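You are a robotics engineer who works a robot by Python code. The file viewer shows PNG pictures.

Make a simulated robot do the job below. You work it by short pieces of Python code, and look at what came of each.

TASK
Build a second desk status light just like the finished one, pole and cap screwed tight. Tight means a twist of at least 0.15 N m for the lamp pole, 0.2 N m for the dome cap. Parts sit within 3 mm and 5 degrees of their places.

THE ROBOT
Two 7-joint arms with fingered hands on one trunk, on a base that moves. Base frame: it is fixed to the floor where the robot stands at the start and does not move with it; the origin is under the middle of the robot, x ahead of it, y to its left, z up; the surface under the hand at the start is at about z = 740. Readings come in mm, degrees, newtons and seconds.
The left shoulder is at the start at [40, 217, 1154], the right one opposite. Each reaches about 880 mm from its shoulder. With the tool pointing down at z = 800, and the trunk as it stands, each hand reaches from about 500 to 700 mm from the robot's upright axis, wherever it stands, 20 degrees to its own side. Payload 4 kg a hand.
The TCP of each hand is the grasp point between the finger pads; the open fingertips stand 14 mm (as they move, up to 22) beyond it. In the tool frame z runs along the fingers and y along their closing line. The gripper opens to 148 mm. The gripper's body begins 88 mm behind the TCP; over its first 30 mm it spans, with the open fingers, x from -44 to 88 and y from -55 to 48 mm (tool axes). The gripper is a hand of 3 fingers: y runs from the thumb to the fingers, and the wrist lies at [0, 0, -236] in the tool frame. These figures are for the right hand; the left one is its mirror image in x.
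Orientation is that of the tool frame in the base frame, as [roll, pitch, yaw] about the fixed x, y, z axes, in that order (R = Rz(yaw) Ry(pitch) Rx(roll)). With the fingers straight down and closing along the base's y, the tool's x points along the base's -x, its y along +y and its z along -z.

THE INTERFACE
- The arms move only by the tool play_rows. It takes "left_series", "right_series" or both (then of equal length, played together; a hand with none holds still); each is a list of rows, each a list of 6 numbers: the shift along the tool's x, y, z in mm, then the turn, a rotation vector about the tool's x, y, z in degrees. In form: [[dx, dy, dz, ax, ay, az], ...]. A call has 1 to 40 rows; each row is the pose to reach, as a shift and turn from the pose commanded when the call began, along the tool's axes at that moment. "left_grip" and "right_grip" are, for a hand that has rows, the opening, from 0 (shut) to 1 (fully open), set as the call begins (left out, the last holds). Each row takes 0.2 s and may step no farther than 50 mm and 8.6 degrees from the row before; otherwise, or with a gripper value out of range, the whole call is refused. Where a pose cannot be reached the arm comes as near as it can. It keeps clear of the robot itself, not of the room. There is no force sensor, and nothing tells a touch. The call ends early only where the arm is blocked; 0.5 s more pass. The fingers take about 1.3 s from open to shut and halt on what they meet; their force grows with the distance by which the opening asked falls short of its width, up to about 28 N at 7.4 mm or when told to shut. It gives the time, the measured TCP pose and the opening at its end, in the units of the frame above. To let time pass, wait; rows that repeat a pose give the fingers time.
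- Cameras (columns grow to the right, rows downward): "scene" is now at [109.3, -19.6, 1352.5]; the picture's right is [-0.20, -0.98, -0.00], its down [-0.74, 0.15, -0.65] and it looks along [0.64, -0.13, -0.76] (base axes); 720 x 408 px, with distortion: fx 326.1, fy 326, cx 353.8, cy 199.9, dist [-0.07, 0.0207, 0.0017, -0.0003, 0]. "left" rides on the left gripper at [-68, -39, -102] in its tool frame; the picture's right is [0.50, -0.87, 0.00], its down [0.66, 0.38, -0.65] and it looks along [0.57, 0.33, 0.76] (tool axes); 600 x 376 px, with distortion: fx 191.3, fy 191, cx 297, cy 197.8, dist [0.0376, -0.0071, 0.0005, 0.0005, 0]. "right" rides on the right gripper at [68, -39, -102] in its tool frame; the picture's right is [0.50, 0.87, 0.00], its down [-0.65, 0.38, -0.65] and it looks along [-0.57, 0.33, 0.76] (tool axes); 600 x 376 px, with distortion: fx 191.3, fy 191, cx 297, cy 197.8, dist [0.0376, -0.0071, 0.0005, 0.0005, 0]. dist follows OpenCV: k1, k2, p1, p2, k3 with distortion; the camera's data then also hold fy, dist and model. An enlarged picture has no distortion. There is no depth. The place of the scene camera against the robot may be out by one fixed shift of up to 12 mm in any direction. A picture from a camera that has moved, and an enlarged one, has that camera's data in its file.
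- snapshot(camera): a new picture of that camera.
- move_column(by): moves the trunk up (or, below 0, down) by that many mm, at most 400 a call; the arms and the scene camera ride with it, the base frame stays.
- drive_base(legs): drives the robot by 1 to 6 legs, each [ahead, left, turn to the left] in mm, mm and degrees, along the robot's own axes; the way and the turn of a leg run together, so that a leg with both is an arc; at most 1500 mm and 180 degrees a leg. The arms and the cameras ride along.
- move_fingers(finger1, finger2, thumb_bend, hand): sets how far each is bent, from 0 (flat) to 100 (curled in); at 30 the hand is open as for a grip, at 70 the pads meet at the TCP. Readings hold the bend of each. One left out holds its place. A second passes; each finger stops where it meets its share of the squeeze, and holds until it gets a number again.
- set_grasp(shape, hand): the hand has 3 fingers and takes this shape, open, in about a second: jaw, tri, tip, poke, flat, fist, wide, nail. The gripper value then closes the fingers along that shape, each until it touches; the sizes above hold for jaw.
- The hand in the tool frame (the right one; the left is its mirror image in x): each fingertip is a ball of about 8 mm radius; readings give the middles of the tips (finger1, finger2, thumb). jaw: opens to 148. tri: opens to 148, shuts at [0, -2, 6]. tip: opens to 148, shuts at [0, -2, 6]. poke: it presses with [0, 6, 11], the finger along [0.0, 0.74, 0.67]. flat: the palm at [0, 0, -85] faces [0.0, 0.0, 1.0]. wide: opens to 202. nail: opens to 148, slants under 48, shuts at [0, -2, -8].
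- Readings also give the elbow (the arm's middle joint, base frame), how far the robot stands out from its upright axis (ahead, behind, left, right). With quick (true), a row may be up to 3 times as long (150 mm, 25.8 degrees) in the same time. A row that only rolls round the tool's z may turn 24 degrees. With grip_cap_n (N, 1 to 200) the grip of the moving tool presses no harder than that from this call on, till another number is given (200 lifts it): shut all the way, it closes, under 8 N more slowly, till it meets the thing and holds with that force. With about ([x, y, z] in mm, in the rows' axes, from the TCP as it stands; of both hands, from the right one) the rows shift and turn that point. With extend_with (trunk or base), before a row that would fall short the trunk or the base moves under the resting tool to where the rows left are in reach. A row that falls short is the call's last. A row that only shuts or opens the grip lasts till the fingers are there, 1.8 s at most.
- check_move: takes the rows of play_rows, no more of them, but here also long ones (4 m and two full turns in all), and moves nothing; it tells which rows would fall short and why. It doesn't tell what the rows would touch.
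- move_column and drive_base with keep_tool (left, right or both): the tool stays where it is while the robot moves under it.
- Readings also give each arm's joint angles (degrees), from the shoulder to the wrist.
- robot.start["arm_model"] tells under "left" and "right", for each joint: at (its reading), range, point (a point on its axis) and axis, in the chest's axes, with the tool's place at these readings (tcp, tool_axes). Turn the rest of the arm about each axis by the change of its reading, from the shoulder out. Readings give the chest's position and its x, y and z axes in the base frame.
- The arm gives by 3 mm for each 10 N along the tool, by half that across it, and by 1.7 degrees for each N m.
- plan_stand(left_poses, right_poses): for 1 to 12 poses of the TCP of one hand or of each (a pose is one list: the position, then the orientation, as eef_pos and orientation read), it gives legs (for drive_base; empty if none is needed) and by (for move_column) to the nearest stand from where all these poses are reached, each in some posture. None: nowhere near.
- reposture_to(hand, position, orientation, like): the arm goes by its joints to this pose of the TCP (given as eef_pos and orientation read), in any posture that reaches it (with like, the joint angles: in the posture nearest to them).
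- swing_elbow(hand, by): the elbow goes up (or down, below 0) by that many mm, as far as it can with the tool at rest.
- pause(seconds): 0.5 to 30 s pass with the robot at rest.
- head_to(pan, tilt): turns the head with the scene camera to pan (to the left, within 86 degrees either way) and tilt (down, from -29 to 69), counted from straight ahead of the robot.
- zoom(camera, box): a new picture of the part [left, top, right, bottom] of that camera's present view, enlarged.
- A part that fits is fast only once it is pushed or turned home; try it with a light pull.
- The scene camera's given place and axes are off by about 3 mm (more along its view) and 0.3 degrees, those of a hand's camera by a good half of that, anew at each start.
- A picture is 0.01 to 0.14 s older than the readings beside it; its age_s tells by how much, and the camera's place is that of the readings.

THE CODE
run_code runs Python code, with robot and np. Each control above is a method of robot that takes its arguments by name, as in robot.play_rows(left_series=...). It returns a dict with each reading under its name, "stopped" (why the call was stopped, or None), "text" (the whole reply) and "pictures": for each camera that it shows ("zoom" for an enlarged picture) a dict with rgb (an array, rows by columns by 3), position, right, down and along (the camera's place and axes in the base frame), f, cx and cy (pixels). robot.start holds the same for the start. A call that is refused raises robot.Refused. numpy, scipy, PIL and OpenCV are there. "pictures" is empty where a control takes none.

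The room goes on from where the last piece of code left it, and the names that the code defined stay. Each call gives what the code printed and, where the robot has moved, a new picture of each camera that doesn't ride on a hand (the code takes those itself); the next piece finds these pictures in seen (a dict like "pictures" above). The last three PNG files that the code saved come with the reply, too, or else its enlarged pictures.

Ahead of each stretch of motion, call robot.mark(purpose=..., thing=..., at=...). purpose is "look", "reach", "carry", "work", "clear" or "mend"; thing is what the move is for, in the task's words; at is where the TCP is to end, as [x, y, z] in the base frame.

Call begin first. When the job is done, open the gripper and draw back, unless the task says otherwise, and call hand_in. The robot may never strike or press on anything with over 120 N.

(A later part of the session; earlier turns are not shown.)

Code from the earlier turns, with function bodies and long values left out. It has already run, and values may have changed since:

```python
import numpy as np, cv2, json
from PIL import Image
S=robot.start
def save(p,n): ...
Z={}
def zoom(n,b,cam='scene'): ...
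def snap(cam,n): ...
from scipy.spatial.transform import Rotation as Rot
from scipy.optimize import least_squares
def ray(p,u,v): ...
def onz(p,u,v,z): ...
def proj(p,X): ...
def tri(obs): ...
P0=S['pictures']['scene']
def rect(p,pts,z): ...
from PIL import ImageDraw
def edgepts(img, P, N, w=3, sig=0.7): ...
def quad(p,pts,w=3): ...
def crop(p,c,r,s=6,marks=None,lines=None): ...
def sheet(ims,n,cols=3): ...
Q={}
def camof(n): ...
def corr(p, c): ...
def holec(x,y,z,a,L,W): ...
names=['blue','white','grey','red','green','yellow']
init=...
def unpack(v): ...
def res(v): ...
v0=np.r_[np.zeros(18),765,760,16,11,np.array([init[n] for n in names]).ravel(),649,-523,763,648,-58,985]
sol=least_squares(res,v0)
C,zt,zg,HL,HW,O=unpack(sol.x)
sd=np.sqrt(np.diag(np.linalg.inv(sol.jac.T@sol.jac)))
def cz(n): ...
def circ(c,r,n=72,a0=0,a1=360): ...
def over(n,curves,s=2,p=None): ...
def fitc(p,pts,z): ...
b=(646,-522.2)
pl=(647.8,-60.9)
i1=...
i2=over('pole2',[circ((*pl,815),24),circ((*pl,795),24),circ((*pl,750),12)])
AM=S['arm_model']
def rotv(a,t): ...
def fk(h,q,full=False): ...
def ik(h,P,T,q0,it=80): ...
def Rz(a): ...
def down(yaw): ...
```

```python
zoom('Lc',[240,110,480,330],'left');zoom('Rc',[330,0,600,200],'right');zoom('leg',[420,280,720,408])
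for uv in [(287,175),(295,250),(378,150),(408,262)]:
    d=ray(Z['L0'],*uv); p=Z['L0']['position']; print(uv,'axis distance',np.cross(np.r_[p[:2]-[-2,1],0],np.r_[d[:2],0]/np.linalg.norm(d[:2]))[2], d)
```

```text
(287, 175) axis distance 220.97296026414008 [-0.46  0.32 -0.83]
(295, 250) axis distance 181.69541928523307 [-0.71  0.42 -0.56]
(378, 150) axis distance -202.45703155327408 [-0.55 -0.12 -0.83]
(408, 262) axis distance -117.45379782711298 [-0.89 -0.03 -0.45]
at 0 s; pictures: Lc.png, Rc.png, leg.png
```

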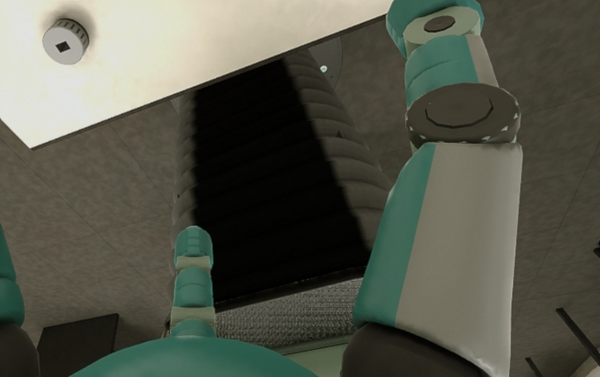

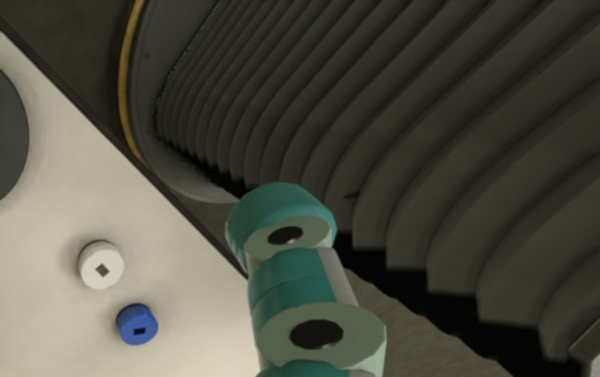

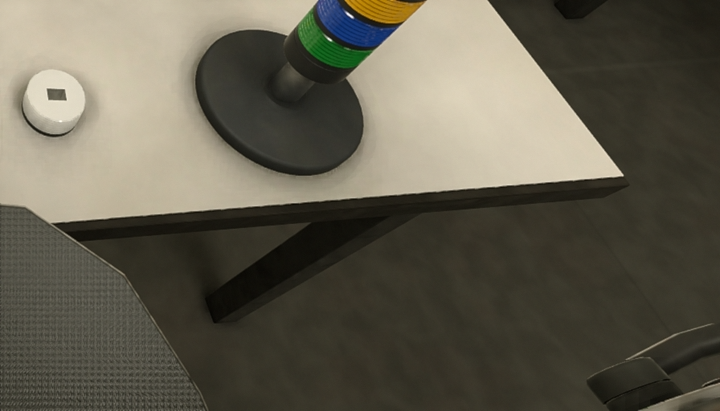

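```python
def sil(p,u,v):
    d=ray(p,u,v); o=p['position']; t=-(o[:2]-[-2,1])@d[:2]/(d[:2]@d[:2]); X=o+t*d
    return X,np.linalg.norm(X[:2]-[-2,1]),np.degrees(np.arctan2(X[1],X[0]))
for uv in [(240,195),(338,250),(400,293),(470,328),(520,360),(560,376)]: print('R',uv,sil(Z['Rc'],*uv))
for uv in [(183,95),(178,160),(173,220),(166,320),(313,55),(345,115),(385,180)]: print('L',uv,sil(Z['Lc'],*uv))
print('leg foot',onz(Z['leg'],222,322,0),onz(Z['leg'],206,298,0))
for uv in [(390,330),(430,332),(475,361),(500,405),(230,361),(180,380),(162,407)]: print(uv,[onz(P0,*uv,z) for z in (1100,1150,1200)])
for uv in [(215,305),(365,277),(170,335),(350,330)]:
    d=ray(Z['Lc'],*uv);o=Z['Lc']['position'];print(uv,[o+d*(x-o[0])/d[0] for x in (120,160,200)])
```

```text
R (240, 195) (array([207.95,  20.33, 451.99]), np.float64(210.8370398013947), np.float64(5.58362848825671))
R (338, 250) (array([203.89,  21.66, 711.82]), np.float64(206.92662484924202), np.float64(6.064932601116187))
R (400, 293) (array([208.83,  20.03, 820.58]), np.float64(211.6886039137245), np.float64(5.47863581111703))
R (470, 328) (array([203.76,  21.71, 894.13]), np.float64(206.80073351299396), np.float64(6.080405579264701))
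R (520, 360) (array([205.22,  21.24, 940.74]), np.float64(208.20534770322263), np.float64(5.907691053707745))
R (560, 376) (array([200.77,  22.64, 964.82]), np.float64(203.92109861436214), np.float64(6.433970187396538))
L (183, 95) (array([114.85, 174.57, 374.86]), np.float64(209.23366869192384), np.float64(56.659320607754864))
L (178, 160) (array([118.05, 176.59, 643.59]), np.float64(212.7105020008431), np.float64(56.23749171104513))
L (173, 220) (array([120.62, 178.17, 803.93]), np.float64(215.47091566016158), np.float64(55.90187343440451))
L (166, 320) (array([121.68, 178.81, 975.97]), np.float64(216.5994433004568), np.float64(55.76447701563929))
L (313, 55) (array([  26.68, -175.85,  335.42]), np.float64(179.15935377614767), np.float64(-81.37279977473956))
L (345, 115) (array([  22.66, -168.33,  604.29]), np.float64(171.1197094060488), np.float64(-82.33171571826303))
L (385, 180) (array([  23.4 , -169.75,  791.99]), np.float64(172.6316091097379), np.float64(-82.15155200387667))
leg foot [ 254.84 -668.91    0.  ] [ 292.76 -661.23    0.  ]
(390, 330) [array([ 188.9 ,  -63.41, 1100.  ]), array([ 173.14,  -54.74, 1150.  ]), array([ 157.37,  -46.06, 1200.  ])]
(430, 332) [array([ 181.16,  -93.06, 1100.  ]), array([ 166.93,  -78.51, 1150.  ]), array([ 152.7 ,  -63.97, 1200.  ])]
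(475, 361) [array([ 154.2 , -118.31, 1100.  ]), array([ 145.31,  -98.77, 1150.  ]), array([ 136.42,  -79.22, 1200.  ])]
(500, 405) [array([ 124.11, -123.33, 1100.  ]), array([ 121.18, -102.79, 1150.  ]), array([ 118.25,  -82.25, 1200.  ])]
(230, 361) [array([ 189.15,   56.95, 1100.  ]), array([ 173.34,   41.79, 1150.  ]), array([ 157.52,   26.64, 1200.  ])]
(180, 380) [array([ 182.39,   91.96, 1100.  ]), array([ 167.92,   69.87, 1150.  ]), array([ 153.44,   47.78, 1200.  ])]
(162, 407) [array([ 167.11,  102.1 , 1100.  ]), array([ 155.66,   78.  , 1150.  ]), array([ 144.21,   53.9 , 1200.  ])]
(215, 305) [array([120.  , 102.46, 971.73]), array([160.  ,  82.45, 991.85]), array([ 200.  ,   62.43, 1011.96])]
(365, 277) [array([120.  , -86.16, 983.08]), array([ 160.  ,  -87.18, 1002.06]), array([ 200.  ,  -88.21, 1021.03])]
(170, 335) [array([120.  , 171.91, 996.15]), array([ 160.  ,  144.9 , 1013.81]), array([ 200.  ,  117.89, 1031.47])]
(350, 330) [array([ 120.  ,  -52.6 , 1032.46]), array([ 160.  ,  -57.01, 1046.47]), array([ 200.  ,  -61.41, 1060.47])]
at 0 s; pictures: none, as the robot has not moved
```

```python
Pc=corr(P0,C['S'])
FL,FR=onz(Pc,137,361,739),onz(Pc,681,315,739); print(FL,FR,onz(Pc,210,139,739),onz(Pc,541,123,739))
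tt=(FL-FR)[:2]/np.linalg.norm((FL-FR)[:2]); nn=np.array([tt[1],-tt[0]]); e0=nn@FL[:2]; print(nn,e0)
def uw(p): return np.array([nn@np.array(p[:2])-e0,tt@np.array(p[:2])])
def xy(u,w): return nn*(u+e0)+tt*w
def rpy(T): return list(Rot.from_matrix(T).as_euler('xyz',degrees=True))
def holdT(az,tilt):
    # tool z points along azimuth az, tilted from straight down; fingers below, thumb above
    a,t=np.radians([az,tilt]); h=np.array([np.cos(a),np.sin(a),0]); z=h*np.sin(t)+np.array([0,0,-np.cos(t)]); y=-h*np.cos(t)+np.array([0,0,-np.sin(t)])
    return np.c_[np.cross(y,z),y,z]
B=np.array([646,-522.2])
Lb=[[646,-522,940,180,0,180],[646,-522,1030,180,0,180]]
Lg=[799,-113,758,180,0,180];Lc=[778,-458,752,180,0,180];Lp=[648,-61,930,180,0,180]
def show(nm,**kw):
    r=robot.plan_stand(**kw); print(nm,r['text'].replace('\n',' '))
show('L base',left_poses=Lb);show('L base pole',left_poses=Lb+[Lp]);show('L base green',left_poses=Lb+[Lg]);show('L base cap',left_poses=Lb+[Lc]);show('L all',left_poses=Lb+[Lc,Lg,Lp])
for az,tilt in [(10,55),(25,55),(40,50),(20,65)]:
    T=holdT(az,tilt); h=np.array([np.cos(np.radians(az)),np.sin(np.radians(az))]); Rp=[*(B-55*h),775,*rpy(T)]
    show(f'hold {az} {tilt}',left_poses=Lb,right_poses=[Rp]); show(f'hold+cap {az} {tilt}',left_poses=Lb+[Lc],right_poses=[Rp])
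```

```text
[338.09 332.21 739.  ] [ 210.41 -707.74  739.  ] [972.56 257.18 739.  ] [ 846.79 -793.33  739.  ]
[ 0.99 -0.12] 295.0886528679717
L base legs: [[0.0, -225.0, 0.0], [0.0, 0.0, -90.0]] by: 0.0
L base pole legs: [[0.0, -225.0, 0.0], [0.0, 0.0, -90.0]] by: 0.0
L base green legs: [[75.0, -75.0, 0.0], [0.0, 0.0, -90.0]] by: 0.0
L base cap legs: [[450.0, -975.0, 0.0]] by: 0.0
L all legs: [[75.0, -75.0, 0.0], [0.0, 0.0, -90.0]] by: -100.0
hold 10 55 legs: [[450.0, -975.0, 0.0], [0.0, 0.0, -90.0]] by: 0.0
hold+cap 10 55 legs: [[450.0, -975.0, 0.0], [0.0, 0.0, -90.0]] by: 0.0
hold 25 55 legs: [[450.0, -975.0, 0.0], [0.0, 0.0, -90.0]] by: 0.0
hold+cap 25 55 legs: [[450.0, -975.0, 0.0], [0.0, 0.0, -90.0]] by: 0.0
hold 40 50 legs: [[450.0, -975.0, 0.0], [0.0, 0.0, -90.0]] by: 0.0
hold+cap 40 50 legs: [[450.0, -975.0, 0.0], [0.0, 0.0, -90.0]] by: 0.0
hold 20 65 legs: [[450.0, -975.0, 0.0], [0.0, 0.0, -90.0]] by: 0.0
hold+cap 20 65 legs: [[450.0, -975.0, 0.0], [0.0, 0.0, -90.0]] by: 0.0
at 0 s; pictures: scene
```

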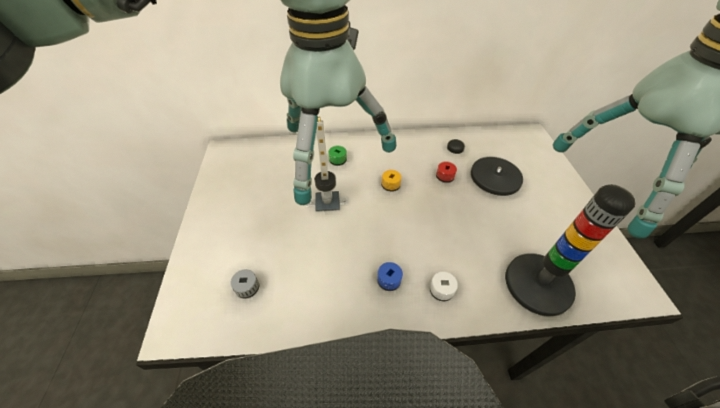

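```python
ST=dict(S)
def pose(h,r=None):
    r=r or ST; return np.array(r[h+'_eef_pos'],float),Rot.from_euler('xyz',r[h+'_orientation'],degrees=True).as_matrix()
def row(P0_,T0,P,T): return [float(x) for x in np.r_[T0.T@(np.array(P)-P0_),np.degrees(Rot.from_matrix(T0.T@T).as_rotvec())]]
th0=np.degrees(np.arctan2(nn[1],nn[0]))
def virt(stand,P,T,dz=0):
    # pose P,T as seen from stand (u,w,theta) moved into the robot's present frame
    u,w,th=stand; o=np.r_[xy(u,w),0]; R=Rz(th0+th); x,y,hd=ST['robot x, y, heading']
    return Rz(hd)@R.T@(np.array(P)-o)+[x,y,-dz], Rz(hd)@R.T@T
def chk(h,poses):
    p,T=pose(h); return robot.check_move(**{h+'_series':[row(p,T,*q) for q in poses]})
def holdP(az,r=55,z=775): return np.r_[B-r*np.array([np.cos(np.radians(az)),np.sin(np.radians(az))]),z]
for st in [(-250,-400,-30),(-250,-450,-20),(-240,-500,-10),(-235,-550,0)]:
    for az,tilt in [(20,55),(35,50)]:
        r=chk('right',[virt(st,holdP(az),holdT(az,tilt),-100)]); print(st,az,tilt,r['text'])
```

```text
(-250, -400, -30) 20 55 right hand would fall short: row 1 (row 1: joint 1, 2 at its end (1 is at the shoulder); short by 382.0 mm and 78.0 degrees; another posture of the arm reaches the last pose; with extend_with the robot looks for a place from which the rows are in reach)
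right fingertips at the last pose, as now bent (base frame): [[607.0, 195.0, 840.0], [488.0, 273.0, 840.0], [586.0, 293.0, 941.0]]
(-250, -400, -30) 35 50 right hand would fall short: row 1 (row 1: joint 1, 2 at its end (1 is at the shoulder); short by 343.0 mm and 77.0 degrees; another posture of the arm reaches the last pose; with extend_with the robot looks for a place from which the rows are in reach)
right fingertips at the last pose, as now bent (base frame): [[631.0, 201.0, 842.0], [497.0, 245.0, 841.0], [588.0, 298.0, 936.0]]
(-250, -450, -20) 20 55 right hand would fall short: row 1 (row 1: joint 1, 2 at its end (1 is at the shoulder); short by 345.0 mm and 71.0 degrees; another posture of the arm reaches the last pose; with extend_with the robot looks for a place from which the rows are in reach)
right fingertips at the last pose, as now bent (base frame): [[614.0, 133.0, 840.0], [511.0, 231.0, 840.0], [611.0, 233.0, 941.0]]
(-250, -450, -20) 35 50 right hand would fall short: row 1 (row 1: joint 1, 2 at its end (1 is at the shoulder); short by 304.0 mm and 68.0 degrees; another posture of the arm reaches the last pose; with extend_with the robot looks for a place from which the rows are in reach)
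right fingertips at the last pose, as now bent (base frame): [[639.0, 135.0, 842.0], [514.0, 202.0, 841.0], [614.0, 238.0, 936.0]]
(-240, -500, -10) 20 55 right hand would fall short: row 1 (row 1: joint 1, 2 at its end (1 is at the shoulder); short by 306.0 mm and 63.0 degrees; another posture of the arm reaches the last pose; with extend_with the robot looks for a place from which the rows are in reach)
right fingertips at the last pose, as now bent (base frame): [[609.0, 72.0, 840.0], [524.0, 185.0, 840.0], [623.0, 171.0, 941.0]]
(-240, -500, -10) 35 50 right hand would fall short: row 1 (row 1: joint 1, 2 at its end (1 is at the shoulder); short by 261.0 mm and 59.0 degrees; the last pose is in reach with the trunk moved by 50.0 mm; with extend_with the robot looks for a place from which the rows are in reach)
right fingertips at the last pose, as now bent (base frame): [[634.0, 68.0, 842.0], [523.0, 156.0, 841.0], [627.0, 174.0, 936.0]]
(-235, -550, 0) 20 55 right hand would fall short: row 1 (row 1: joint 1, 2 at its end (1 is at the shoulder); short by 272.0 mm and 56.0 degrees; another posture of the arm reaches the last pose; with extend_with the robot looks for a place from which the rows are in reach)
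right fingertips at the last pose, as now bent (base frame): [[607.0, 14.0, 840.0], [543.0, 141.0, 840.0], [638.0, 109.0, 941.0]]
(-235, -550, 0) 35 50 right hand would fall short: row 1 (row 1: joint 1, 2 at its end (1 is at the shoulder); short by 224.0 mm and 51.0 degrees; another posture of the arm reaches the last pose; with extend_with the robot looks for a place from which the rows are in reach)
right fingertips at the last pose, as now bent (base frame): [[631.0, 7.0, 842.0], [536.0, 112.0, 842.0], [642.0, 112.0, 936.0]]
at 0 s; pictures: scene
```

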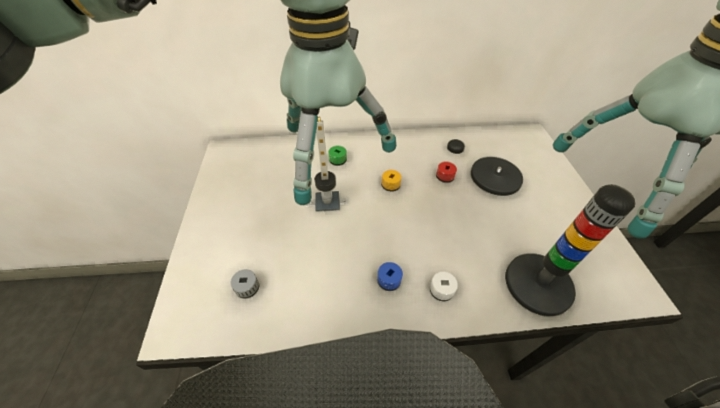

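```python
import re
def ok(r):
    t=r['text']
    if 'would fall short' not in t: return 'OK'
    if 'another posture of the arm reaches' in t: return 'post'
    m=re.search(r'trunk moved by (-?[\d.]+)',t)
    return 'trunk'+m.group(1) if m else 'no'
for st in [(-245,-380,-35),(-245,-380,-40),(-245,-350,-40),(-245,-350,-45),(-240,-330,-50)]:
    out=[]
    for az,tilt in [(0,60),(15,55),(15,65),(30,55),(30,70)]:
        out.append(ok(chk('right',[virt(st,holdP(az),holdT(az,tilt),-100)])))
    L=[ok(chk('left',[virt(st,P,down(180+st[2]),-100)])) for P in [(646,-522,1040),(799,-113,758),(778,-458,750),(409,-155,758),(450,135,758),(648,-61,930)]]
    print(st,out,L)
```

```text
(-245, -380, -35) ['post', 'post', 'post', 'post', 'post'] ['OK', 'OK', 'OK', 'trunk50.0', 'post', 'OK']
(-245, -380, -40) ['trunk50.0', 'post', 'post', 'post', 'post'] ['OK', 'OK', 'OK', 'trunk50.0', 'post', 'OK']
(-245, -350, -40) ['trunk50.0', 'post', 'post', 'post', 'post'] ['OK', 'OK', 'OK', 'trunk100.0', 'post', 'OK']
(-245, -350, -45) ['post', 'post', 'post', 'post', 'post'] ['OK', 'OK', 'OK', 'trunk100.0', 'post', 'OK']
(-240, -330, -50) ['post', 'post', 'post', 'no', 'post'] ['OK', 'OK', 'OK', 'trunk100.0', 'post', 'OK']
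at 0 s; pictures: scene
```

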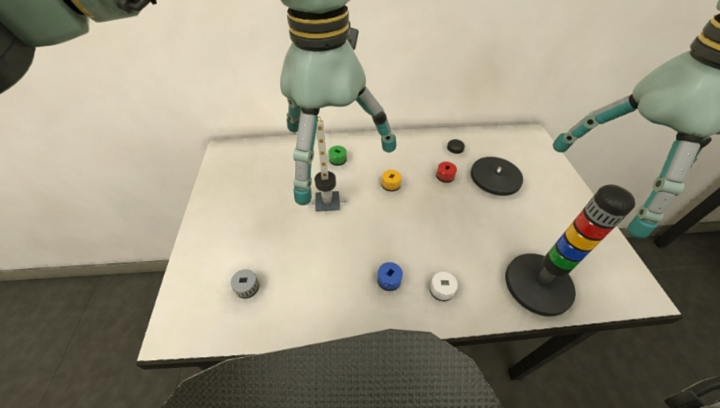

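```python
def upd(r):
    global ST
    for k,v in r.items():
        if k not in('pictures','text'): ST[k]=v
    if r.get('stopped'): print('STOPPED',r['stopped'])
    return r
robot.mark(purpose='look',thing='floor to the right, where the robot will stand',at=[321,-413,1081])
r=upd(robot.head_to(pan=-80,tilt=45)); print(r['text'])
```

```text
time: 1.8
left_eef_pos: [448.4, -56.6, 1070.3]
left_orientation: [179.9, -0.1, -180.0]
left_grip_width: 147.8
left_shape: jaw
left_bend: [30.0, 30.0, 30.0]
left_fingertips: [[-70.5, 41.5, 6.1], [70.6, 40.7, 6.0], [0.4, -82.0, 5.7]]
left_joint angles: [111.8, 4.7, -91.4, 87.2, -104.7, 111.6, -43.9]
left_elbow: [380.4, 218.5, 1290.2]
right_eef_pos: [321.2, -413.8, 1080.7]
right_orientation: [179.9, -0.1, 179.9]
right_grip_width: 147.7
right_shape: jaw
right_bend: [30.0, 30.0, 30.0]
right_fingertips: [[70.6, 41.5, 6.0], [-71.4, 41.1, 5.4], [0.6, -82.1, 6.4]]
right_joint angles: [-8.8, 107.5, 29.1, 121.3, -105.7, 119.7, 87.9]
right_elbow: [87.6, -559.5, 1270.8]
trunk travel left (down, up): [-325.0, 181.0]
robot x, y, heading: [-2.1, 0.7, -0.2]
stands out: [544.0, 276.0, 281.0, 640.0]
chest position: [4.0, -1.9, 1153.9]
chest axes: [[1.0, 0.0, -0.0036], [0.0, 1.0, 0.0022], [0.0036, -0.0022, 1.0]]
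head pan, tilt: [-80.0, 45.0]
at 2 s; pictures: scene
```

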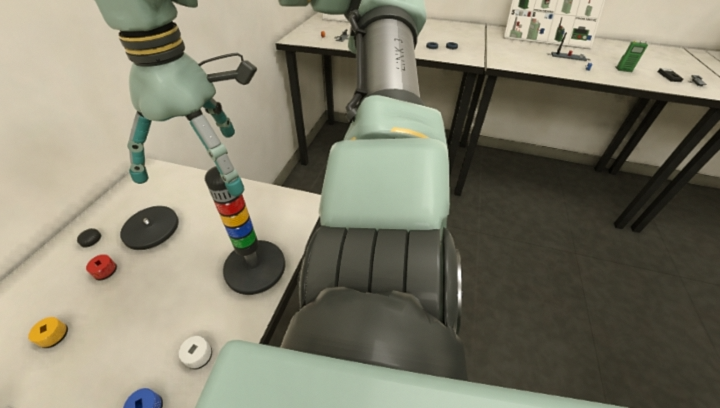

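```python
Z['S1']=seen['scene']; print({k:v for k,v in Z['S1'].items() if k!='rgb'})
print(onz(Z['S1'],458,194,0),onz(Z['S1'],303,164,0),onz(Z['S1'],620,228,0))
zoom('fin1',[170,160,330,300]);zoom('base1',[65,200,185,285]);zoom('fw1',[110,325,230,408])
```

```text
{'position': array([  40.6,  -91.4, 1358.7]), 'right': array([-0.98, -0.17,  0.  ]), 'down': array([-0.13,  0.7 , -0.71]), 'along': array([ 0.12, -0.7 , -0.71]), 'f': 326.1, 'cx': 353.8, 'cy': 199.9, 'fy': 326.0, 'dist': array([-0.07,  0.02,  0.  , -0.  ,  0.  ]), 'model': 'radial', 'age_s': 0.05}
[ -338.91 -1586.54     0.  ] [  661.57 -1695.81     0.  ] [-1247.39 -1474.05     0.  ]
at 2 s; pictures: fin1.png, base1.png, fw1.png
```

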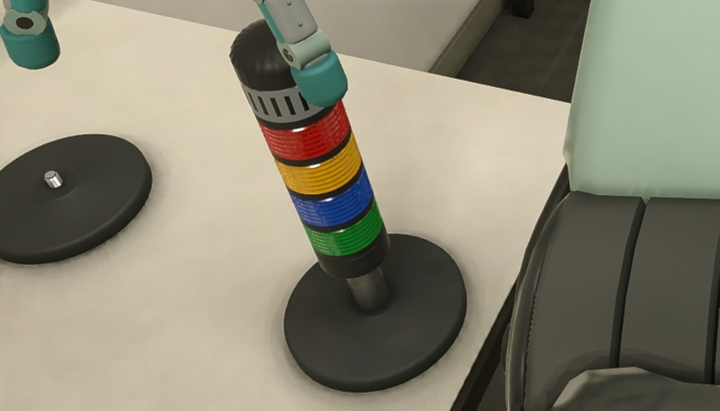

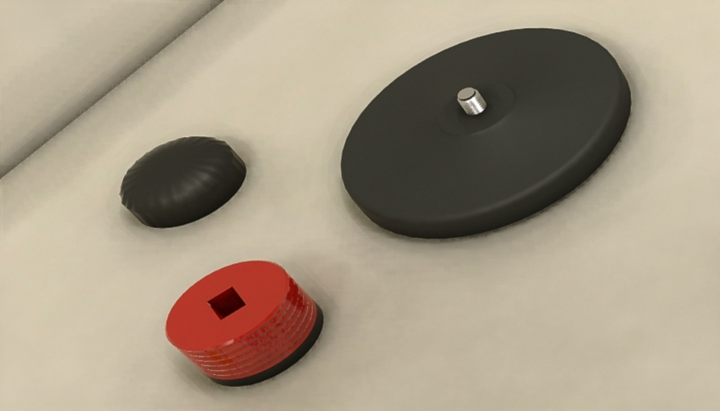

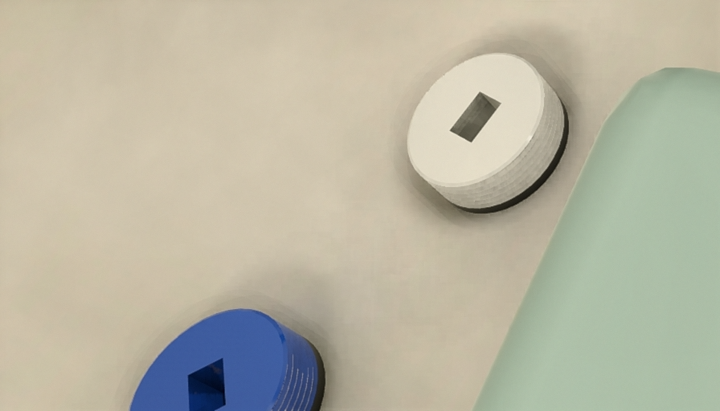

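```python
print('stud',tri([(cz('base'),456.6,221.7),(cz('base1'),466.5,94.5),(cz('Rb'),207,183)]))
print('red',tri([(cz('base'),*Q['red','base'].mean(0)),(cz('base1'),226.5,302.5),(cz('Rb'),*Q['red','Rb'].mean(0))]))
fb=fitc(cz('fin'),[(175,272),(190,310),(240,355),(290,369),(335,357)],740)[0]; print('fin base',fb)
F=fb[:2]
cv=[circ((*F,z),25,36,110,250) for z in (815,835,865,895,925,955,985,1000)]+[circ((*F,740),70)]
i1=over('fin',cv); 
cp=(780,-460)
i2=over('base1',[circ((*cp,739),25),circ((*cp,752),25),circ((*B,739),70),circ((*B,759),16)])
sheet([i1,i2],'s1',1)
for st in [(-243,-358,-42),(-243,-350,-45)]:
  for dz in (0,-50,-100):
    L=[ok(chk('left',[virt(st,P,down(150),dz)])) for P in [(646,-522,1050),(799,-113,752),(780,-460,752),(409,-155,758),(450,135,758),(648,-61,930)]]
    print(st,dz,L)
```

```text
stud (array([ 644.89, -522.76,  769.57]), [1.97, 3.94, 1.99])
red (array([ 674.78, -386.97,  767.49]), [1.88, 3.86, 1.99])
fin base [ 332.94 -459.7    68.53]
(-243, -358, -42) 0 ['OK', 'OK', 'OK', 'post', 'post', 'OK']
(-243, -358, -42) -50 ['OK', 'OK', 'OK', 'trunk50.0', 'post', 'OK']
(-243, -358, -42) -100 ['OK', 'OK', 'OK', 'trunk100.0', 'post', 'OK']
(-243, -350, -45) 0 ['OK', 'OK', 'OK', 'post', 'post', 'OK']
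(-243, -350, -45) -50 ['OK', 'OK', 'OK', 'trunk50.0', 'post', 'OK']
(-243, -350, -45) -100 ['OK', 'OK', 'OK', 'trunk100.0', 'post', 'OK']
at 2 s; pictures: scene, s1.png
```

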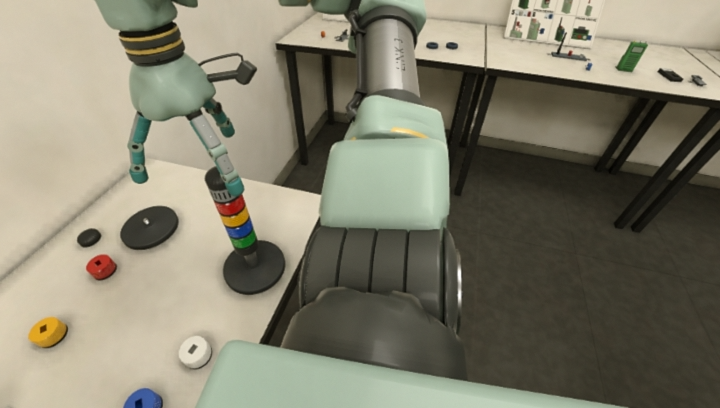

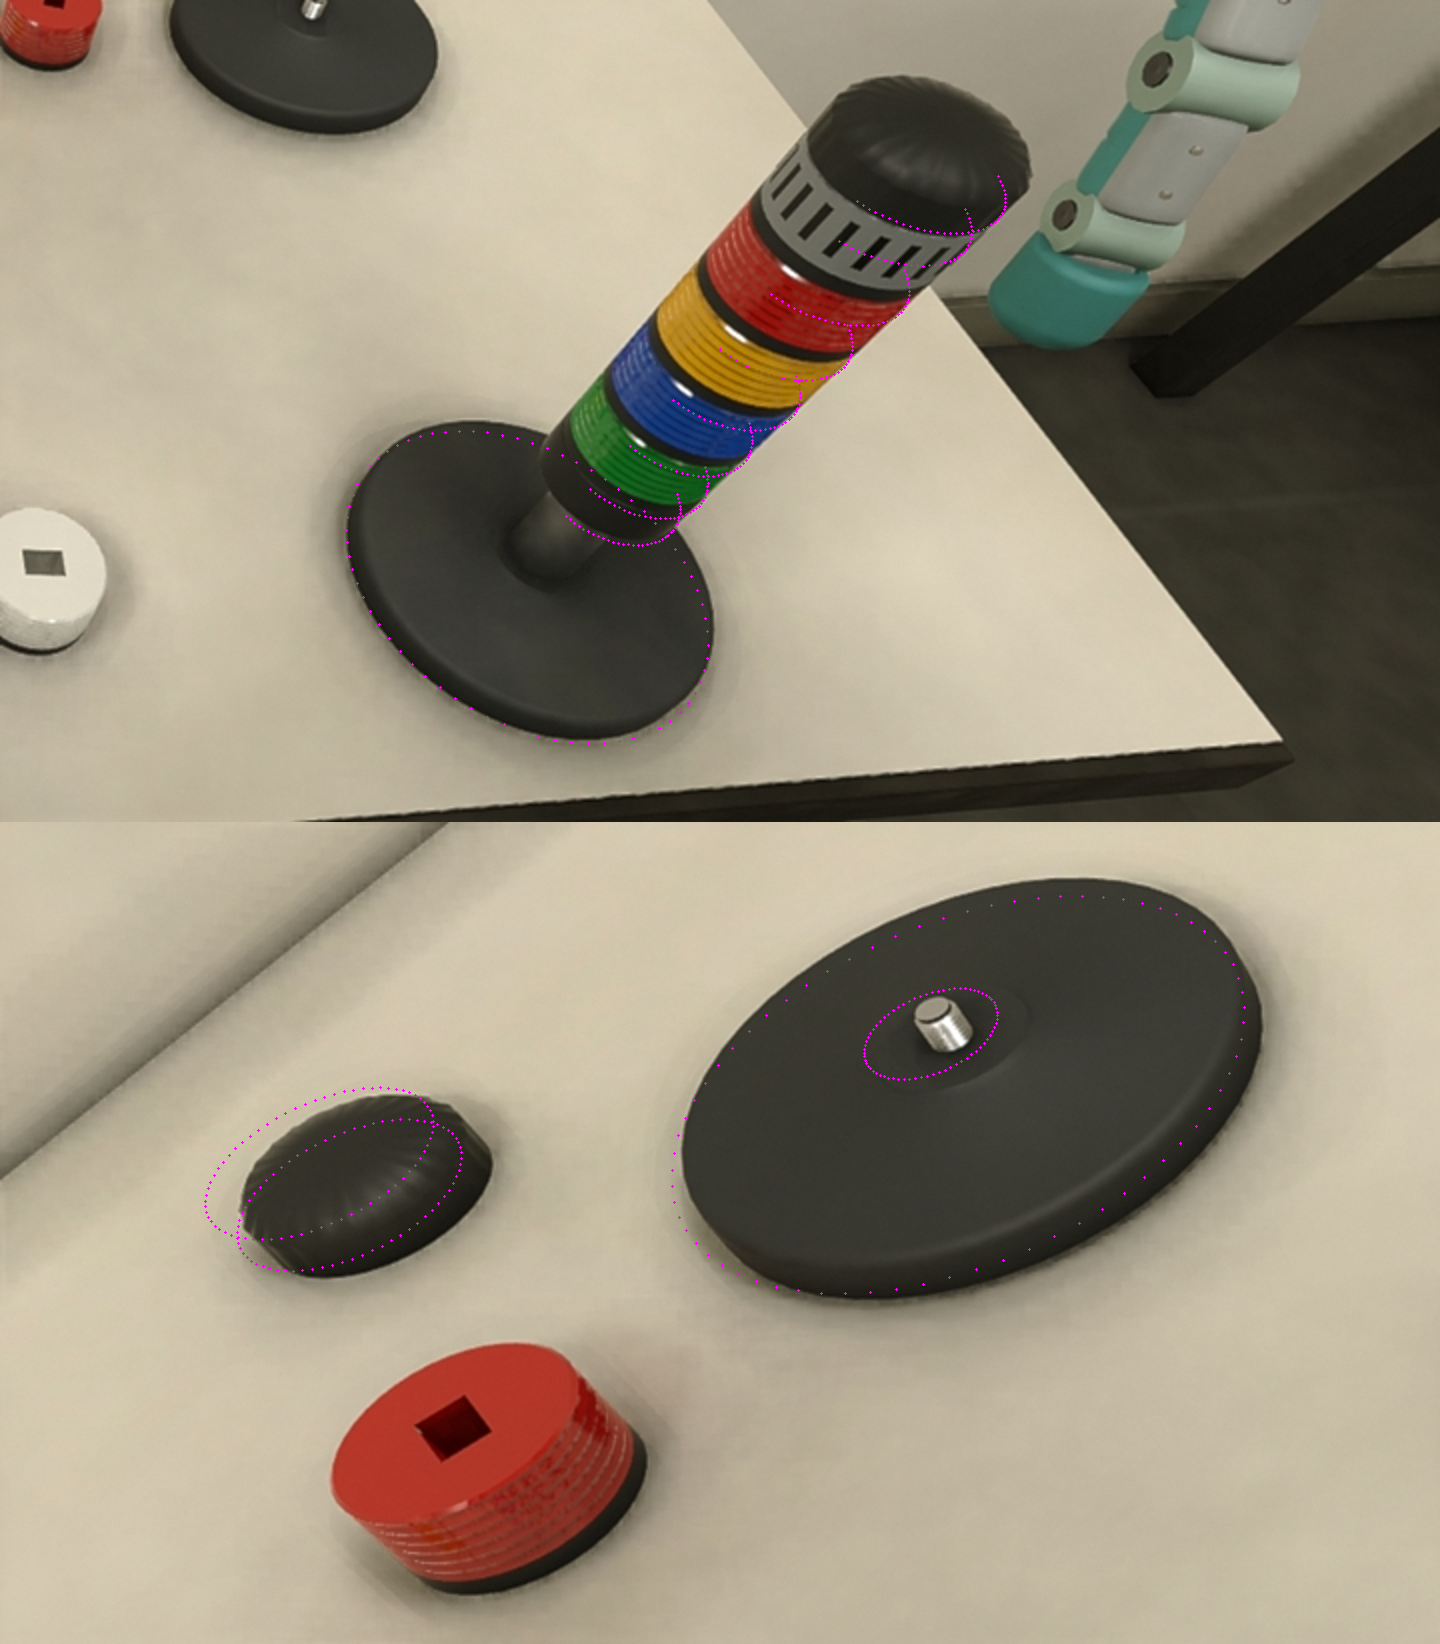

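```python
tgt=xy(-245,-358); hd=th0-42; x,y,h0=ST['robot x, y, heading']
d=Rz(hd).T@np.r_[tgt-[x,y],0]; print(tgt,hd,d)
hp=np.r_[tgt,0]+Rz(hd)@np.array([450,-57,1070])
robot.mark(purpose='reach',thing='lamp pole (stand at the table)',at=[float(v) for v in hp])
r=upd(robot.drive_base(legs=[[0,0,float(hd-h0)],[float(d[0]),float(d[1]),0]])); print(r['text']); print(uw(ST['robot x, y, heading']))
r=upd(robot.head_to(pan=50,tilt=42))
```

```text
[   6.09 -361.44] -48.999451381068226 [ 278.68 -231.4     0.  ]
STOPPED stopped in leg 2: the robot was blocked (the scanner: something stands in the base's way); the commanded pose is now the measured one
time: 11.0
left_eef_pos: [250.2, -698.2, 1071.3]
left_orientation: [179.9, -0.2, 130.4]
left_grip_width: 147.8
left_shape: jaw
left_bend: [30.0, 30.0, 30.0]
left_fingertips: [[-70.5, 41.5, 6.1], [70.6, 40.7, 6.0], [0.4, -82.0, 5.7]]
left_joint angles: [111.9, 4.7, -91.4, 87.1, -104.7, 111.6, -44.0]
left_elbow: [410.7, -467.9, 1289.4]
right_eef_pos: [-106.2, -830.4, 1081.2]
right_orientation: [179.9, -0.1, 130.2]
right_grip_width: 147.7
right_shape: jaw
right_bend: [30.0, 30.0, 30.0]
right_fingertips: [[70.6, 41.5, 6.0], [-71.4, 41.1, 5.4], [0.6, -82.1, 6.4]]
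right_joint angles: [-9.0, 107.6, 29.2, 121.3, -105.6, 119.6, 88.1]
right_elbow: [-368.3, -747.6, 1267.8]
trunk travel left (down, up): [-325.0, 181.0]
robot x, y, heading: [-0.9, -317.6, -49.8]
stands out: [544.0, 276.0, 281.0, 640.0]
chest position: [3.0, -325.0, 1154.3]
chest axes: [[0.6466, -0.7628, -0.0036], [0.7628, 0.6466, 0.0022], [0.0007, -0.0042, 1.0]]
head pan, tilt: [-80.0, 45.0]
stopped in leg 2: the robot was blocked (the scanner: something stands in the base's way); the commanded pose is now the measured one
[-257.28 -315.34]
at 13 s; pictures: scene
```

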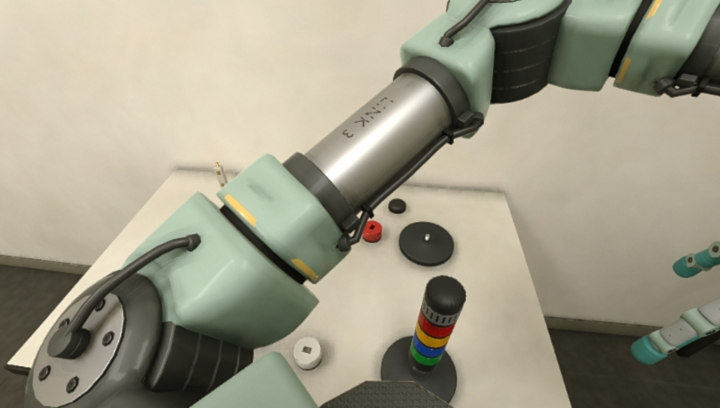

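```python
Z['S2']=seen['scene']
for P in [(646,-522,1050),(799,-113,752),(780,-462,752),(409,-155,758),(450,135,758),(648,-61,930)]:
    print(P,chk('left',[(P,down(130))])['text'].split('\n')[0])
for az,tilt in [(15,55),(15,65),(30,55),(25,65)]:
    print(az,tilt,chk('right',[(holdP(az),holdT(az,tilt))])['text'].split('\n')[0])
zoom('base2',[355,190,475,270]); print({k:v for k,v in Z['S2'].items() if k!='rgb'})
```

```text
(646, -522, 1050) every row is in reach
(799, -113, 752) every row is in reach
(780, -462, 752) left hand would fall short: row 1 (row 1: the arm is stretched; short by 20.0 mm and 0.0 degrees; the last pose is in reach with the trunk moved by -100.0 mm; with extend_with the robot looks for a place from which the rows are in reach)
(409, -155, 758) left hand would fall short: row 1 (row 1: joint 4 at its end (1 is at the shoulder); short by 348.0 mm and 0.0 degrees; another posture of the arm reaches the last pose; with extend_with the robot looks for a place from which the rows are in reach)
(450, 135, 758) left hand would fall short: row 1 (row 1: joint 4 at its end (1 is at the shoulder); short by 637.0 mm and 0.0 degrees; another posture of the arm reaches the last pose; with extend_with the robot looks for a place from which the rows are in reach)
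(648, -61, 930) every row is in reach
15 55 right hand would fall short: row 1 (row 1: joint 4 at its end (1 is at the shoulder); short by 581.0 mm and 112.0 degrees; the last pose is in reach with the trunk moved by -100.0 mm; with extend_with the robot looks for a place from which the rows are in reach)
15 65 right hand would fall short: row 1 (row 1: joint 4 at its end (1 is at the shoulder); short by 634.0 mm and 123.0 degrees; another posture of the arm reaches the last pose; with extend_with the robot looks for a place from which the rows are in reach)
30 55 right hand would fall short: row 1 (row 1: joint 1, 2 at its end (1 is at the shoulder); short by 441.0 mm and 92.0 degrees; another posture of the arm reaches the last pose; with extend_with the robot looks for a place from which the rows are in reach)
25 65 right hand would fall short: row 1 (row 1: joint 4 at its end (1 is at the shoulder); short by 632.0 mm and 129.0 degrees; another posture of the arm reaches the last pose; with extend_with the robot looks for a place from which the rows are in reach)
{'position': array([ 108.6, -340.3, 1363.6]), 'right': array([ 0.01, -1.  , -0.  ]), 'down': array([-0.67, -0.  , -0.74]), 'along': array([ 0.74,  0.01, -0.67]), 'f': 326.1, 'cx': 353.8, 'cy': 199.9, 'fy': 326.0, 'dist': array([-0.07,  0.02,  0.  , -0.  ,  0.  ]), 'model': 'radial', 'age_s': 0.047}
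at 13 s; pictures: scene, base2.png
```

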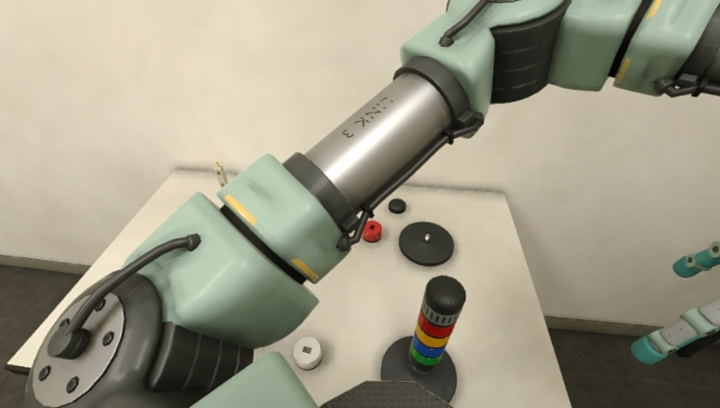

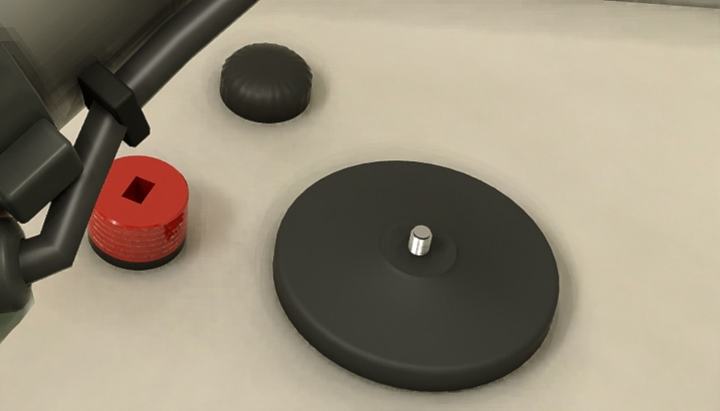

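```python
from scipy.spatial.transform import Slerp
CMD={h:pose(h) for h in('left','right')}
def curve(pts,blend=60):
    pts=[np.array(p,float) for p in pts]; out=[pts[0]]
    for i in range(1,len(pts)-1):
        a,b,c=pts[i-1],pts[i],pts[i+1]; bl=blend[i-1] if np.ndim(blend) else blend
        r1=min(bl,np.linalg.norm(b-a)*(.5 if i>1 else .9)); r2=min(bl,np.linalg.norm(c-b)*(.5 if i<len(pts)-2 else .9))
        s=b+(a-b)/np.linalg.norm(a-b)*r1; e=b+(c-b)/np.linalg.norm(c-b)*r2
        out+=[(1-t)**2*s+2*t*(1-t)*b+t*t*e for t in np.linspace(0,1,20)]
    out.append(pts[-1]); out=np.array(out); L=np.r_[0,np.cumsum(np.linalg.norm(np.diff(out,axis=0),axis=1))]
    return (lambda s:np.array([np.interp(s*L[-1],L,out[:,k]) for k in range(3)])),L[-1]
def ease(n,e=.25):
    t=(np.arange(n)+.5)/n; v=np.minimum(1,np.minimum(t,1-t)/e+.15); return np.cumsum(v)/v.sum()
def yawof(T): return np.degrees(np.arctan2(T[1,0],T[0,0]))
def path(h,pts,T1=None,spin=0,step=42,astep=7.5,blend=60,span=(0,1),n=None,start=None):
    # poses along rounded polyline; orientation goes to T1, with 'spin' degrees about the vertical made explicit
    p0,T0=start or CMD[h]; T1=T0 if T1 is None else T1; f,L=curve([p0]+list(pts),blend)
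    sl=Slerp([0,1],Rot.from_matrix([T0,Rz(-spin)@T1]))
    def gen(n):
        out=[]
        for s in ease(n):
            a=np.clip((s-span[0])/(span[1]-span[0]),0,1); out.append((f(s),Rz(spin*a)@sl(a).as_matrix()))
        return out
    if n: return gen(n)
    for n in range(1,120):
        o=gen(n); q=[(p0,T0)]+o
        if all(np.linalg.norm(b[0]-a[0])<=step and np.degrees(Rot.from_matrix(a[1].T@b[1]).magnitude())<=astep for a,b in zip(q,q[1:])): return o
def rows(h,poses): return [row(*CMD[h],*q) for q in poses]
def check(h,poses): return robot.check_move(**{h+'_series':rows(h,poses)})['text'].split('\n')[0]
def rep(h):
    p,T=pose(h); e=row(*CMD[h],p,T)
    print(h,p,ST[h+'_orientation'],'err(base)',p-CMD[h][0],'rot',np.array(e[3:]),'w',ST[h+'_grip_width'],'\n  q',ST[h+'_joint angles'],'elbow',ST[h+'_elbow'],'tips',ST[h+'_fingertips'],'chest z',ST['chest position'][2],'t',ST['time'])
LOG=[]
def play(left=None,right=None,quiet=False,**kw):
    ser={h:p for h,p in(('left',left),('right',right)) if p is not None}
    n=max(len(p) for p in ser.values()); ser={h:list(p)+[p[-1]]*(n-len(p)) for h,p in ser.items()}
    for i in range(0,n,40):
        r=upd(robot.play_rows(**{h+'_series':rows(h,p[i:i+40]) for h,p in ser.items()},**kw)); LOG.append(r['text'])
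        if r['stopped']:
            for h in ser: CMD[h]=pose(h)
            print(r['text']); break
        for h,p in ser.items(): CMD[h]=p[i:i+40][-1]
    extra=[l for l in r['text'].split('\n') if not re.match(r'(time|left_|right_|trunk travel|robot x|stands out|chest |head pan)',l)]
    if extra: print(extra)
    if not quiet:
        for h in ser: rep(h)
    return r
def mark(pu,th,at): robot.mark(purpose=pu,thing=th,at=[float(v) for v in at])
pl=np.array([647.8,-60.9])
pp=path('left',[(540,-560,1095),(*pl,1085),(*pl,1030)],down(262.6),spin=132.2,blend=[200,70],span=(0,.92))
print(len(pp),check('left',pp))
if check('left',pp).startswith('every'):
    mark('reach','lamp pole',(*pl,1030)); play(left=pp,left_grip=.42)
    snap('left','L1')
```

```text
25 left hand would fall short: row 19, 20, 21, 22, 23, 24, 25 (row 19: joint 1, 6 at its end (1 is at the shoulder); short by 30.0 mm and 5.0 degrees; another posture of the arm reaches the last pose; with extend_with the robot looks for a place from which the rows are in reach)
at 13 s; pictures: scene
```

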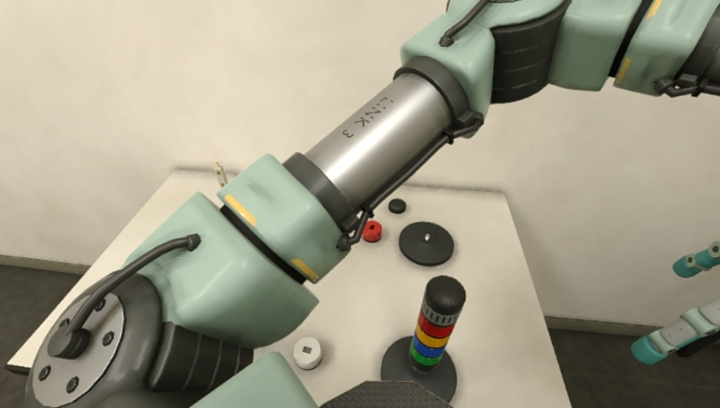

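```python
def chest(dz=0):
    return np.array(ST['chest position'])+[0,0,dz],np.array(ST['chest axes']).T
c0,A0=chest(); print(A0)
for A in (A0,A0.T):
    print(c0+A@fk('left',ST['left_joint angles'])[0],ST['left_eef_pos'])
```

```text
[[ 0.65  0.76  0.  ]
 [-0.76  0.65 -0.  ]
 [-0.    0.    1.  ]]
[ 248.5  -694.97 1073.41] [250.2, -698.2, 1071.2]
[ 328.59  -22.26 1075.72] [250.2, -698.2, 1071.2]
at 13 s; pictures: none, as the robot has not moved
```

```python
def tochest(P,T,dz=0):
    c,A=chest(dz); return A.T@(np.array(P,float)-c),A.T@T
def family(h,P,T,dz=0,N=60,seed=0):
    rng=np.random.default_rng(seed); lo,hi=np.array(AM[h]['range']).T; Pc_,Tc=tochest(P,T,dz); c,A=chest(dz); out=[]
    for k in range(N):
        q,e,ea=ik(h,Pc_,Tc,rng.uniform(lo,hi),60)
        if e<2 and ea<.5:
            _,_,pts,_=fk(h,q,True); w=pts@A.T+c; s,el,wr=w[1],w[3],w[5]; a=(wr-s)/np.linalg.norm(wr-s)
            up=np.array([0,0,1])-a*a[2]; up/=np.linalg.norm(up); lf=np.cross(up,a); v=el-s
            out.append((np.degrees(np.arctan2(v@lf,v@up)),q,el,wr))
    return sorted(out,key=lambda o:o[0])
def swivel(h,q=None):
    c,A=chest(); w=fk(h,q if q is not None else ST[h+'_joint angles'],True)[2]@A.T+c; s,el,wr=w[1],w[3],w[5]; a=(wr-s)/np.linalg.norm(wr-s)
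    up=np.array([0,0,1])-a*a[2]; up/=np.linalg.norm(up); lf=np.cross(up,a); v=el-s; return np.degrees(np.arctan2(v@lf,v@up))
print('now',swivel('left'),swivel('right'))
np.set_printoptions(precision=0)
for nm,P,yw in [('pole hi',(*pl,1030),262),('pole',(*pl,930),262),('base hi',(*B,1045),262),('blue',(409,-155,760),262),('grey',(450,135,760),262)]:
    print(nm); last=-999
    for sw,q,el,wr in family('left',P,down(yw),N=70):
        if q[5]>0 and sw-last>8: print('  ',round(sw),q,el); last=sw
np.set_printoptions(precision=2)
```

```text
now 76.80699816921975 -89.24954814916752
pole hi
   -115 [  84.   33.   66.   93.   21.  162. -154.] [ 551. -290. 1139.]
   -105 [  91.   30.   70.   93.   33.  141. -137.] [ 547. -304. 1173.]
   -68 [ 117.   26.   87.   93.   37.   96. -105.] [ 516. -305. 1300.]
   -40 [136.  27. 100.  93.  25.  73. -82.] [ 481. -255. 1378.]
   -30 [143.  28. 105.  93.  17.  67. -73.] [ 467. -229. 1398.]
   2 [-15. 145. -62.  93. -18.  58. -40.] [ 427. -127. 1424.]
   62 [ 29. 122. -47.  93. -89.  91.  -6.] [ 396.   47. 1319.]
   101 [  77.  107.  -61.   93. -136.  135.  -21.] [ 418.   77. 1187.]
   113 [ 105.  104.  -78.   93. -160.  156.  -38.] [ 431.   68. 1146.]
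pole
   -123 [  67.   31.   75.   96.   36.  162. -150.] [ 535. -287. 1046.]
   -111 [  75.   29.   80.   96.   48.  139. -134.] [ 540. -305. 1084.]
   -81 [  98.   28.   93.   96.   53.  100. -113.] [ 541. -318. 1196.]
   -67 [ 108.   29.   98.   96.   51.   85. -104.] [ 536. -304. 1245.]
   -47 [122.  31. 106.  96.  43.  66. -91.] [ 522. -266. 1307.]
   -30 [-45. 145. -67.  96.  31.  53. -76.] [ 506. -220. 1346.]
   7 [162.  46. 123.  96. -22.  42. -28.] [ 464.  -95. 1373.]
   67 [  44.  112.  -64.   96. -100.   85.    2.] [ 413.   68. 1246.]
   99 [ 106.  108.  -97.   96. -136.  122.  -12.] [ 411.   83. 1128.]
   107 [ -58.   70.   74.   96. -148.  133.  -20.] [ 414.   76. 1098.]
   115 [ 136.  111. -113.   96. -162.  146.  -31.] [ 418.   66. 1070.]
base hi
   -118 [ 88. -11.  59.  70.  31. 162. -86.] [ 395. -517. 1158.]
   -102 [ 95. -14.  74.  70.  39. 137. -67.] [ 379. -524. 1197.]
   -49 [121.  -9. 127.  70.  22.  91. -30.] [ 374. -477. 1329.]
   -29 [128.  -2. 145.  70.   8.  80. -16.] [ 392. -438. 1362.]
   49 [ 128.   34. -145.   70.  -76.   91.   30.] [ 508. -284. 1328.]
   58 [-55. 142.  44.  70. -86.  97.  31.] [ 519. -275. 1310.]
   66 [-59. 140.  54.  70. -95. 103.  31.] [ 528. -269. 1291.]
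   75 [ -64.  137.   65.   70. -105.  110.   29.] [ 537. -265. 1270.]
   85 [ 109.   44. -102.   70. -118.  119.   26.] [ 545. -264. 1243.]
   100 [  99.   44.  -81.   70. -140.  135.   17.] [ 552. -271. 1202.]
   112 [  91.   43.  -66.   70. -161.  151.    5.] [ 552. -282. 1173.]
blue
grey
   -143 [  20.   36.  118.  101.   68.  162. -170.] [ 428. -122.  888.]
   -124 [  34.   42.  124.  101.   76.  134. -159.] [ 478. -137.  936.]
   -102 [  52.   51.  127.  101.   79.  109. -153.] [ 521. -135. 1009.]
   -72 [  82.   63.  124.  101.   78.   77. -148.] [ 541.  -99. 1118.]
   -61 [  97.   67.  118.  101.   77.   65. -145.] [ 535.  -78. 1155.]
   -43 [ 129.   71.  102.  101.   73.   47. -139.] [ 512.  -38. 1207.]
   65 [  89.  140. -121.  101. -115.   69.  -15.] [ 214.  155. 1144.]
   75 [  97.  144. -118.  101. -123.   80.  -20.] [ 195.  153. 1108.]
   103 [ -63.   29.   71.  101. -149.  109.  -40.] [ 171.  125. 1008.]
   114 [ -55.   26.   76.  101. -162.  122.  -51.] [173. 105. 969.]
   138 [-38.  24.  86. 101. 160. 153. -86.] [201.  52. 900.]
at 13 s; pictures: none, as the robot has not moved
```

```python
r=chk('left',[((648,-61,930),down(130))]); print(r)
def thin(p,k=3): return p[k-1::k]+([p[-1]] if len(p)%k else [])
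for mid,zt_ in [((540,-560,1075),1030),((560,-560,1070),1020),((620,-560,1060),1020)]:
    p1=path('left',[mid,(pl[0]+10,pl[1]-60,zt_+10),(*pl,zt_)],down(262.6),spin=132.2,blend=[200,60],span=(0,.92))
    p2=path('left',[(*pl,930)],start=p1[-1]); p3=path('left',[(*pl,1010),(*B,1010),(*B,945)],down(400),spin=137.4,start=p2[-1])
    print(mid,check('left',thin(p1,2)),'|',check('left',thin(p1,2)+thin(p2)+thin(p3,2)))
q0=np.array(ST['left_joint angles']); c,A=chest()
for q1 in ([77,107,-61,93,-136,135,-21],):
    for s in np.linspace(0,1,11):
        P,T=fk('left',q0+s*(np.array(q1)-q0)); print(c+A@P,(A@T)[:,2])
```

```text
{'stopped': None, 'text': 'every row is in reach\nleft fingertips at the last pose, as now bent (base frame): [[725.0, -90.0, 923.0], [634.0, 19.0, 923.0], [585.0, -114.0, 923.0]]', 'every row is in reach': '', 'left fingertips at the last pose, as now bent (base frame)': [[725.0, -90.0, 923.0], [634.0, 19.0, 923.0], [585.0, -114.0, 923.0]], 'pictures': {}}
(540, -560, 1075) every row is in reach | left hand would fall short: row 18, 19, 20, 21, 22, 23, 24, 25 (row 18: joint 7 at its end (1 is at the shoulder); short by 22.0 mm and 126.0 degrees; another posture of the arm reaches the last pose; with extend_with the robot looks for a place from which the rows are in reach)
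(560, -560, 1070) every row is in reach | left hand would fall short: row 18, 19, 20, 21, 22, 23, 24, 25 (row 18: joint 7 at its end (1 is at the shoulder); short by 21.0 mm and 126.0 degrees; another posture of the arm reaches the last pose; with extend_with the robot looks for a place from which the rows are in reach)
(620, -560, 1060) every row is in reach | left hand would fall short: row 19, 20, 21, 22, 23, 24, 25, 26 (row 19: joint 7 at its end (1 is at the shoulder); short by 22.0 mm and 126.0 degrees; another posture of the arm reaches the last pose; with extend_with the robot looks for a place from which the rows are in reach)
[ 248.5  -694.97 1073.41] [ 0. -0. -1.]
[ 319.24 -681.59 1076.82] [-0.07 -0.03 -1.  ]
[ 390.7  -655.29 1072.85] [-0.12 -0.07 -0.99]
[ 459.56 -615.45 1063.  ] [-0.15 -0.1  -0.98]
[ 522.6  -562.16 1049.33] [-0.16 -0.13 -0.98]
[ 576.82 -496.22 1034.32] [-0.16 -0.15 -0.98]
[ 619.65 -419.25 1020.72] [-0.14 -0.16 -0.98]
[ 649.07 -333.61 1011.31] [-0.11 -0.15 -0.98]
[ 663.73 -242.36 1008.71] [-0.07 -0.12 -0.99]
[ 662.98 -149.13 1015.12] [-0.03 -0.07 -1.  ]
[ 646.95  -57.93 1032.18] [ 0.    0.01 -1.  ]
at 13 s; pictures: scene
```

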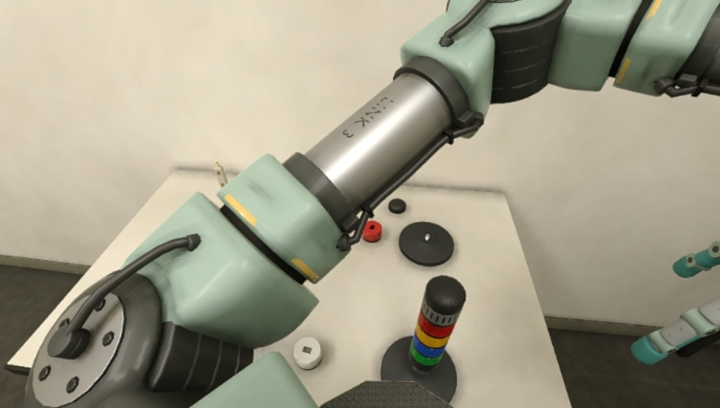

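```python
def rows(h,poses):
    out=[];prev=np.zeros(3)
    for q in poses:
        r=np.array(row(*CMD[h],*q)); v=r[3:]; a=np.linalg.norm(v)
        ax=v/a if a>1e-6 else prev/max(np.linalg.norm(prev),1e-9)
        v=min([v+k*360*ax for k in(-1,0,1)],key=lambda c:np.linalg.norm(c-prev)); prev=v; out.append([float(x) for x in np.r_[r[:3],v]])
    return out
p1=path('left',[(550,-560,1075),(pl[0]+10,pl[1]-60,1035),(*pl,1025)],down(262.6),spin=132.2,blend=[200,60],span=(0,.92))
p2=path('left',[(*pl,930)],start=p1[-1]); p3=path('left',[(*pl,1010),(*B,1010),(*B,945)],down(400),spin=137.4,start=p2[-1])
print(check('left',thin(p1,2)+thin(p2)+thin(p3,2))); c1=check('left',p1); print(len(p1),c1)
if c1.startswith('every'):
    mark('reach','lamp pole',(*pl,1025)); play(left=p1,left_grip=.45)
    snap('left','L1')
```

```text
every row is in reach
24 every row is in reach
["left joints allow a turn about the tool's z of: [160.0, -210.0]"]
left [ 647.5  -61.5 1022.9] [179.9, -0.1, -97.6] err(base) [-0.3 -0.6 -2.1] rot [-0.1  0.1  0.2] w 66.7 
  q [106.2, 104.4, -80.3, 93.2, -158.8, 154.9, -36.0] elbow [426.1, 69.0, 1140.8] tips [[-35.7, 19.2, 6.2], [35.6, 20.0, 5.2], [0.4, -40.9, 5.3]] chest z 1153.7 t 19.4
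at 19 s; pictures: scene, L1.png
```

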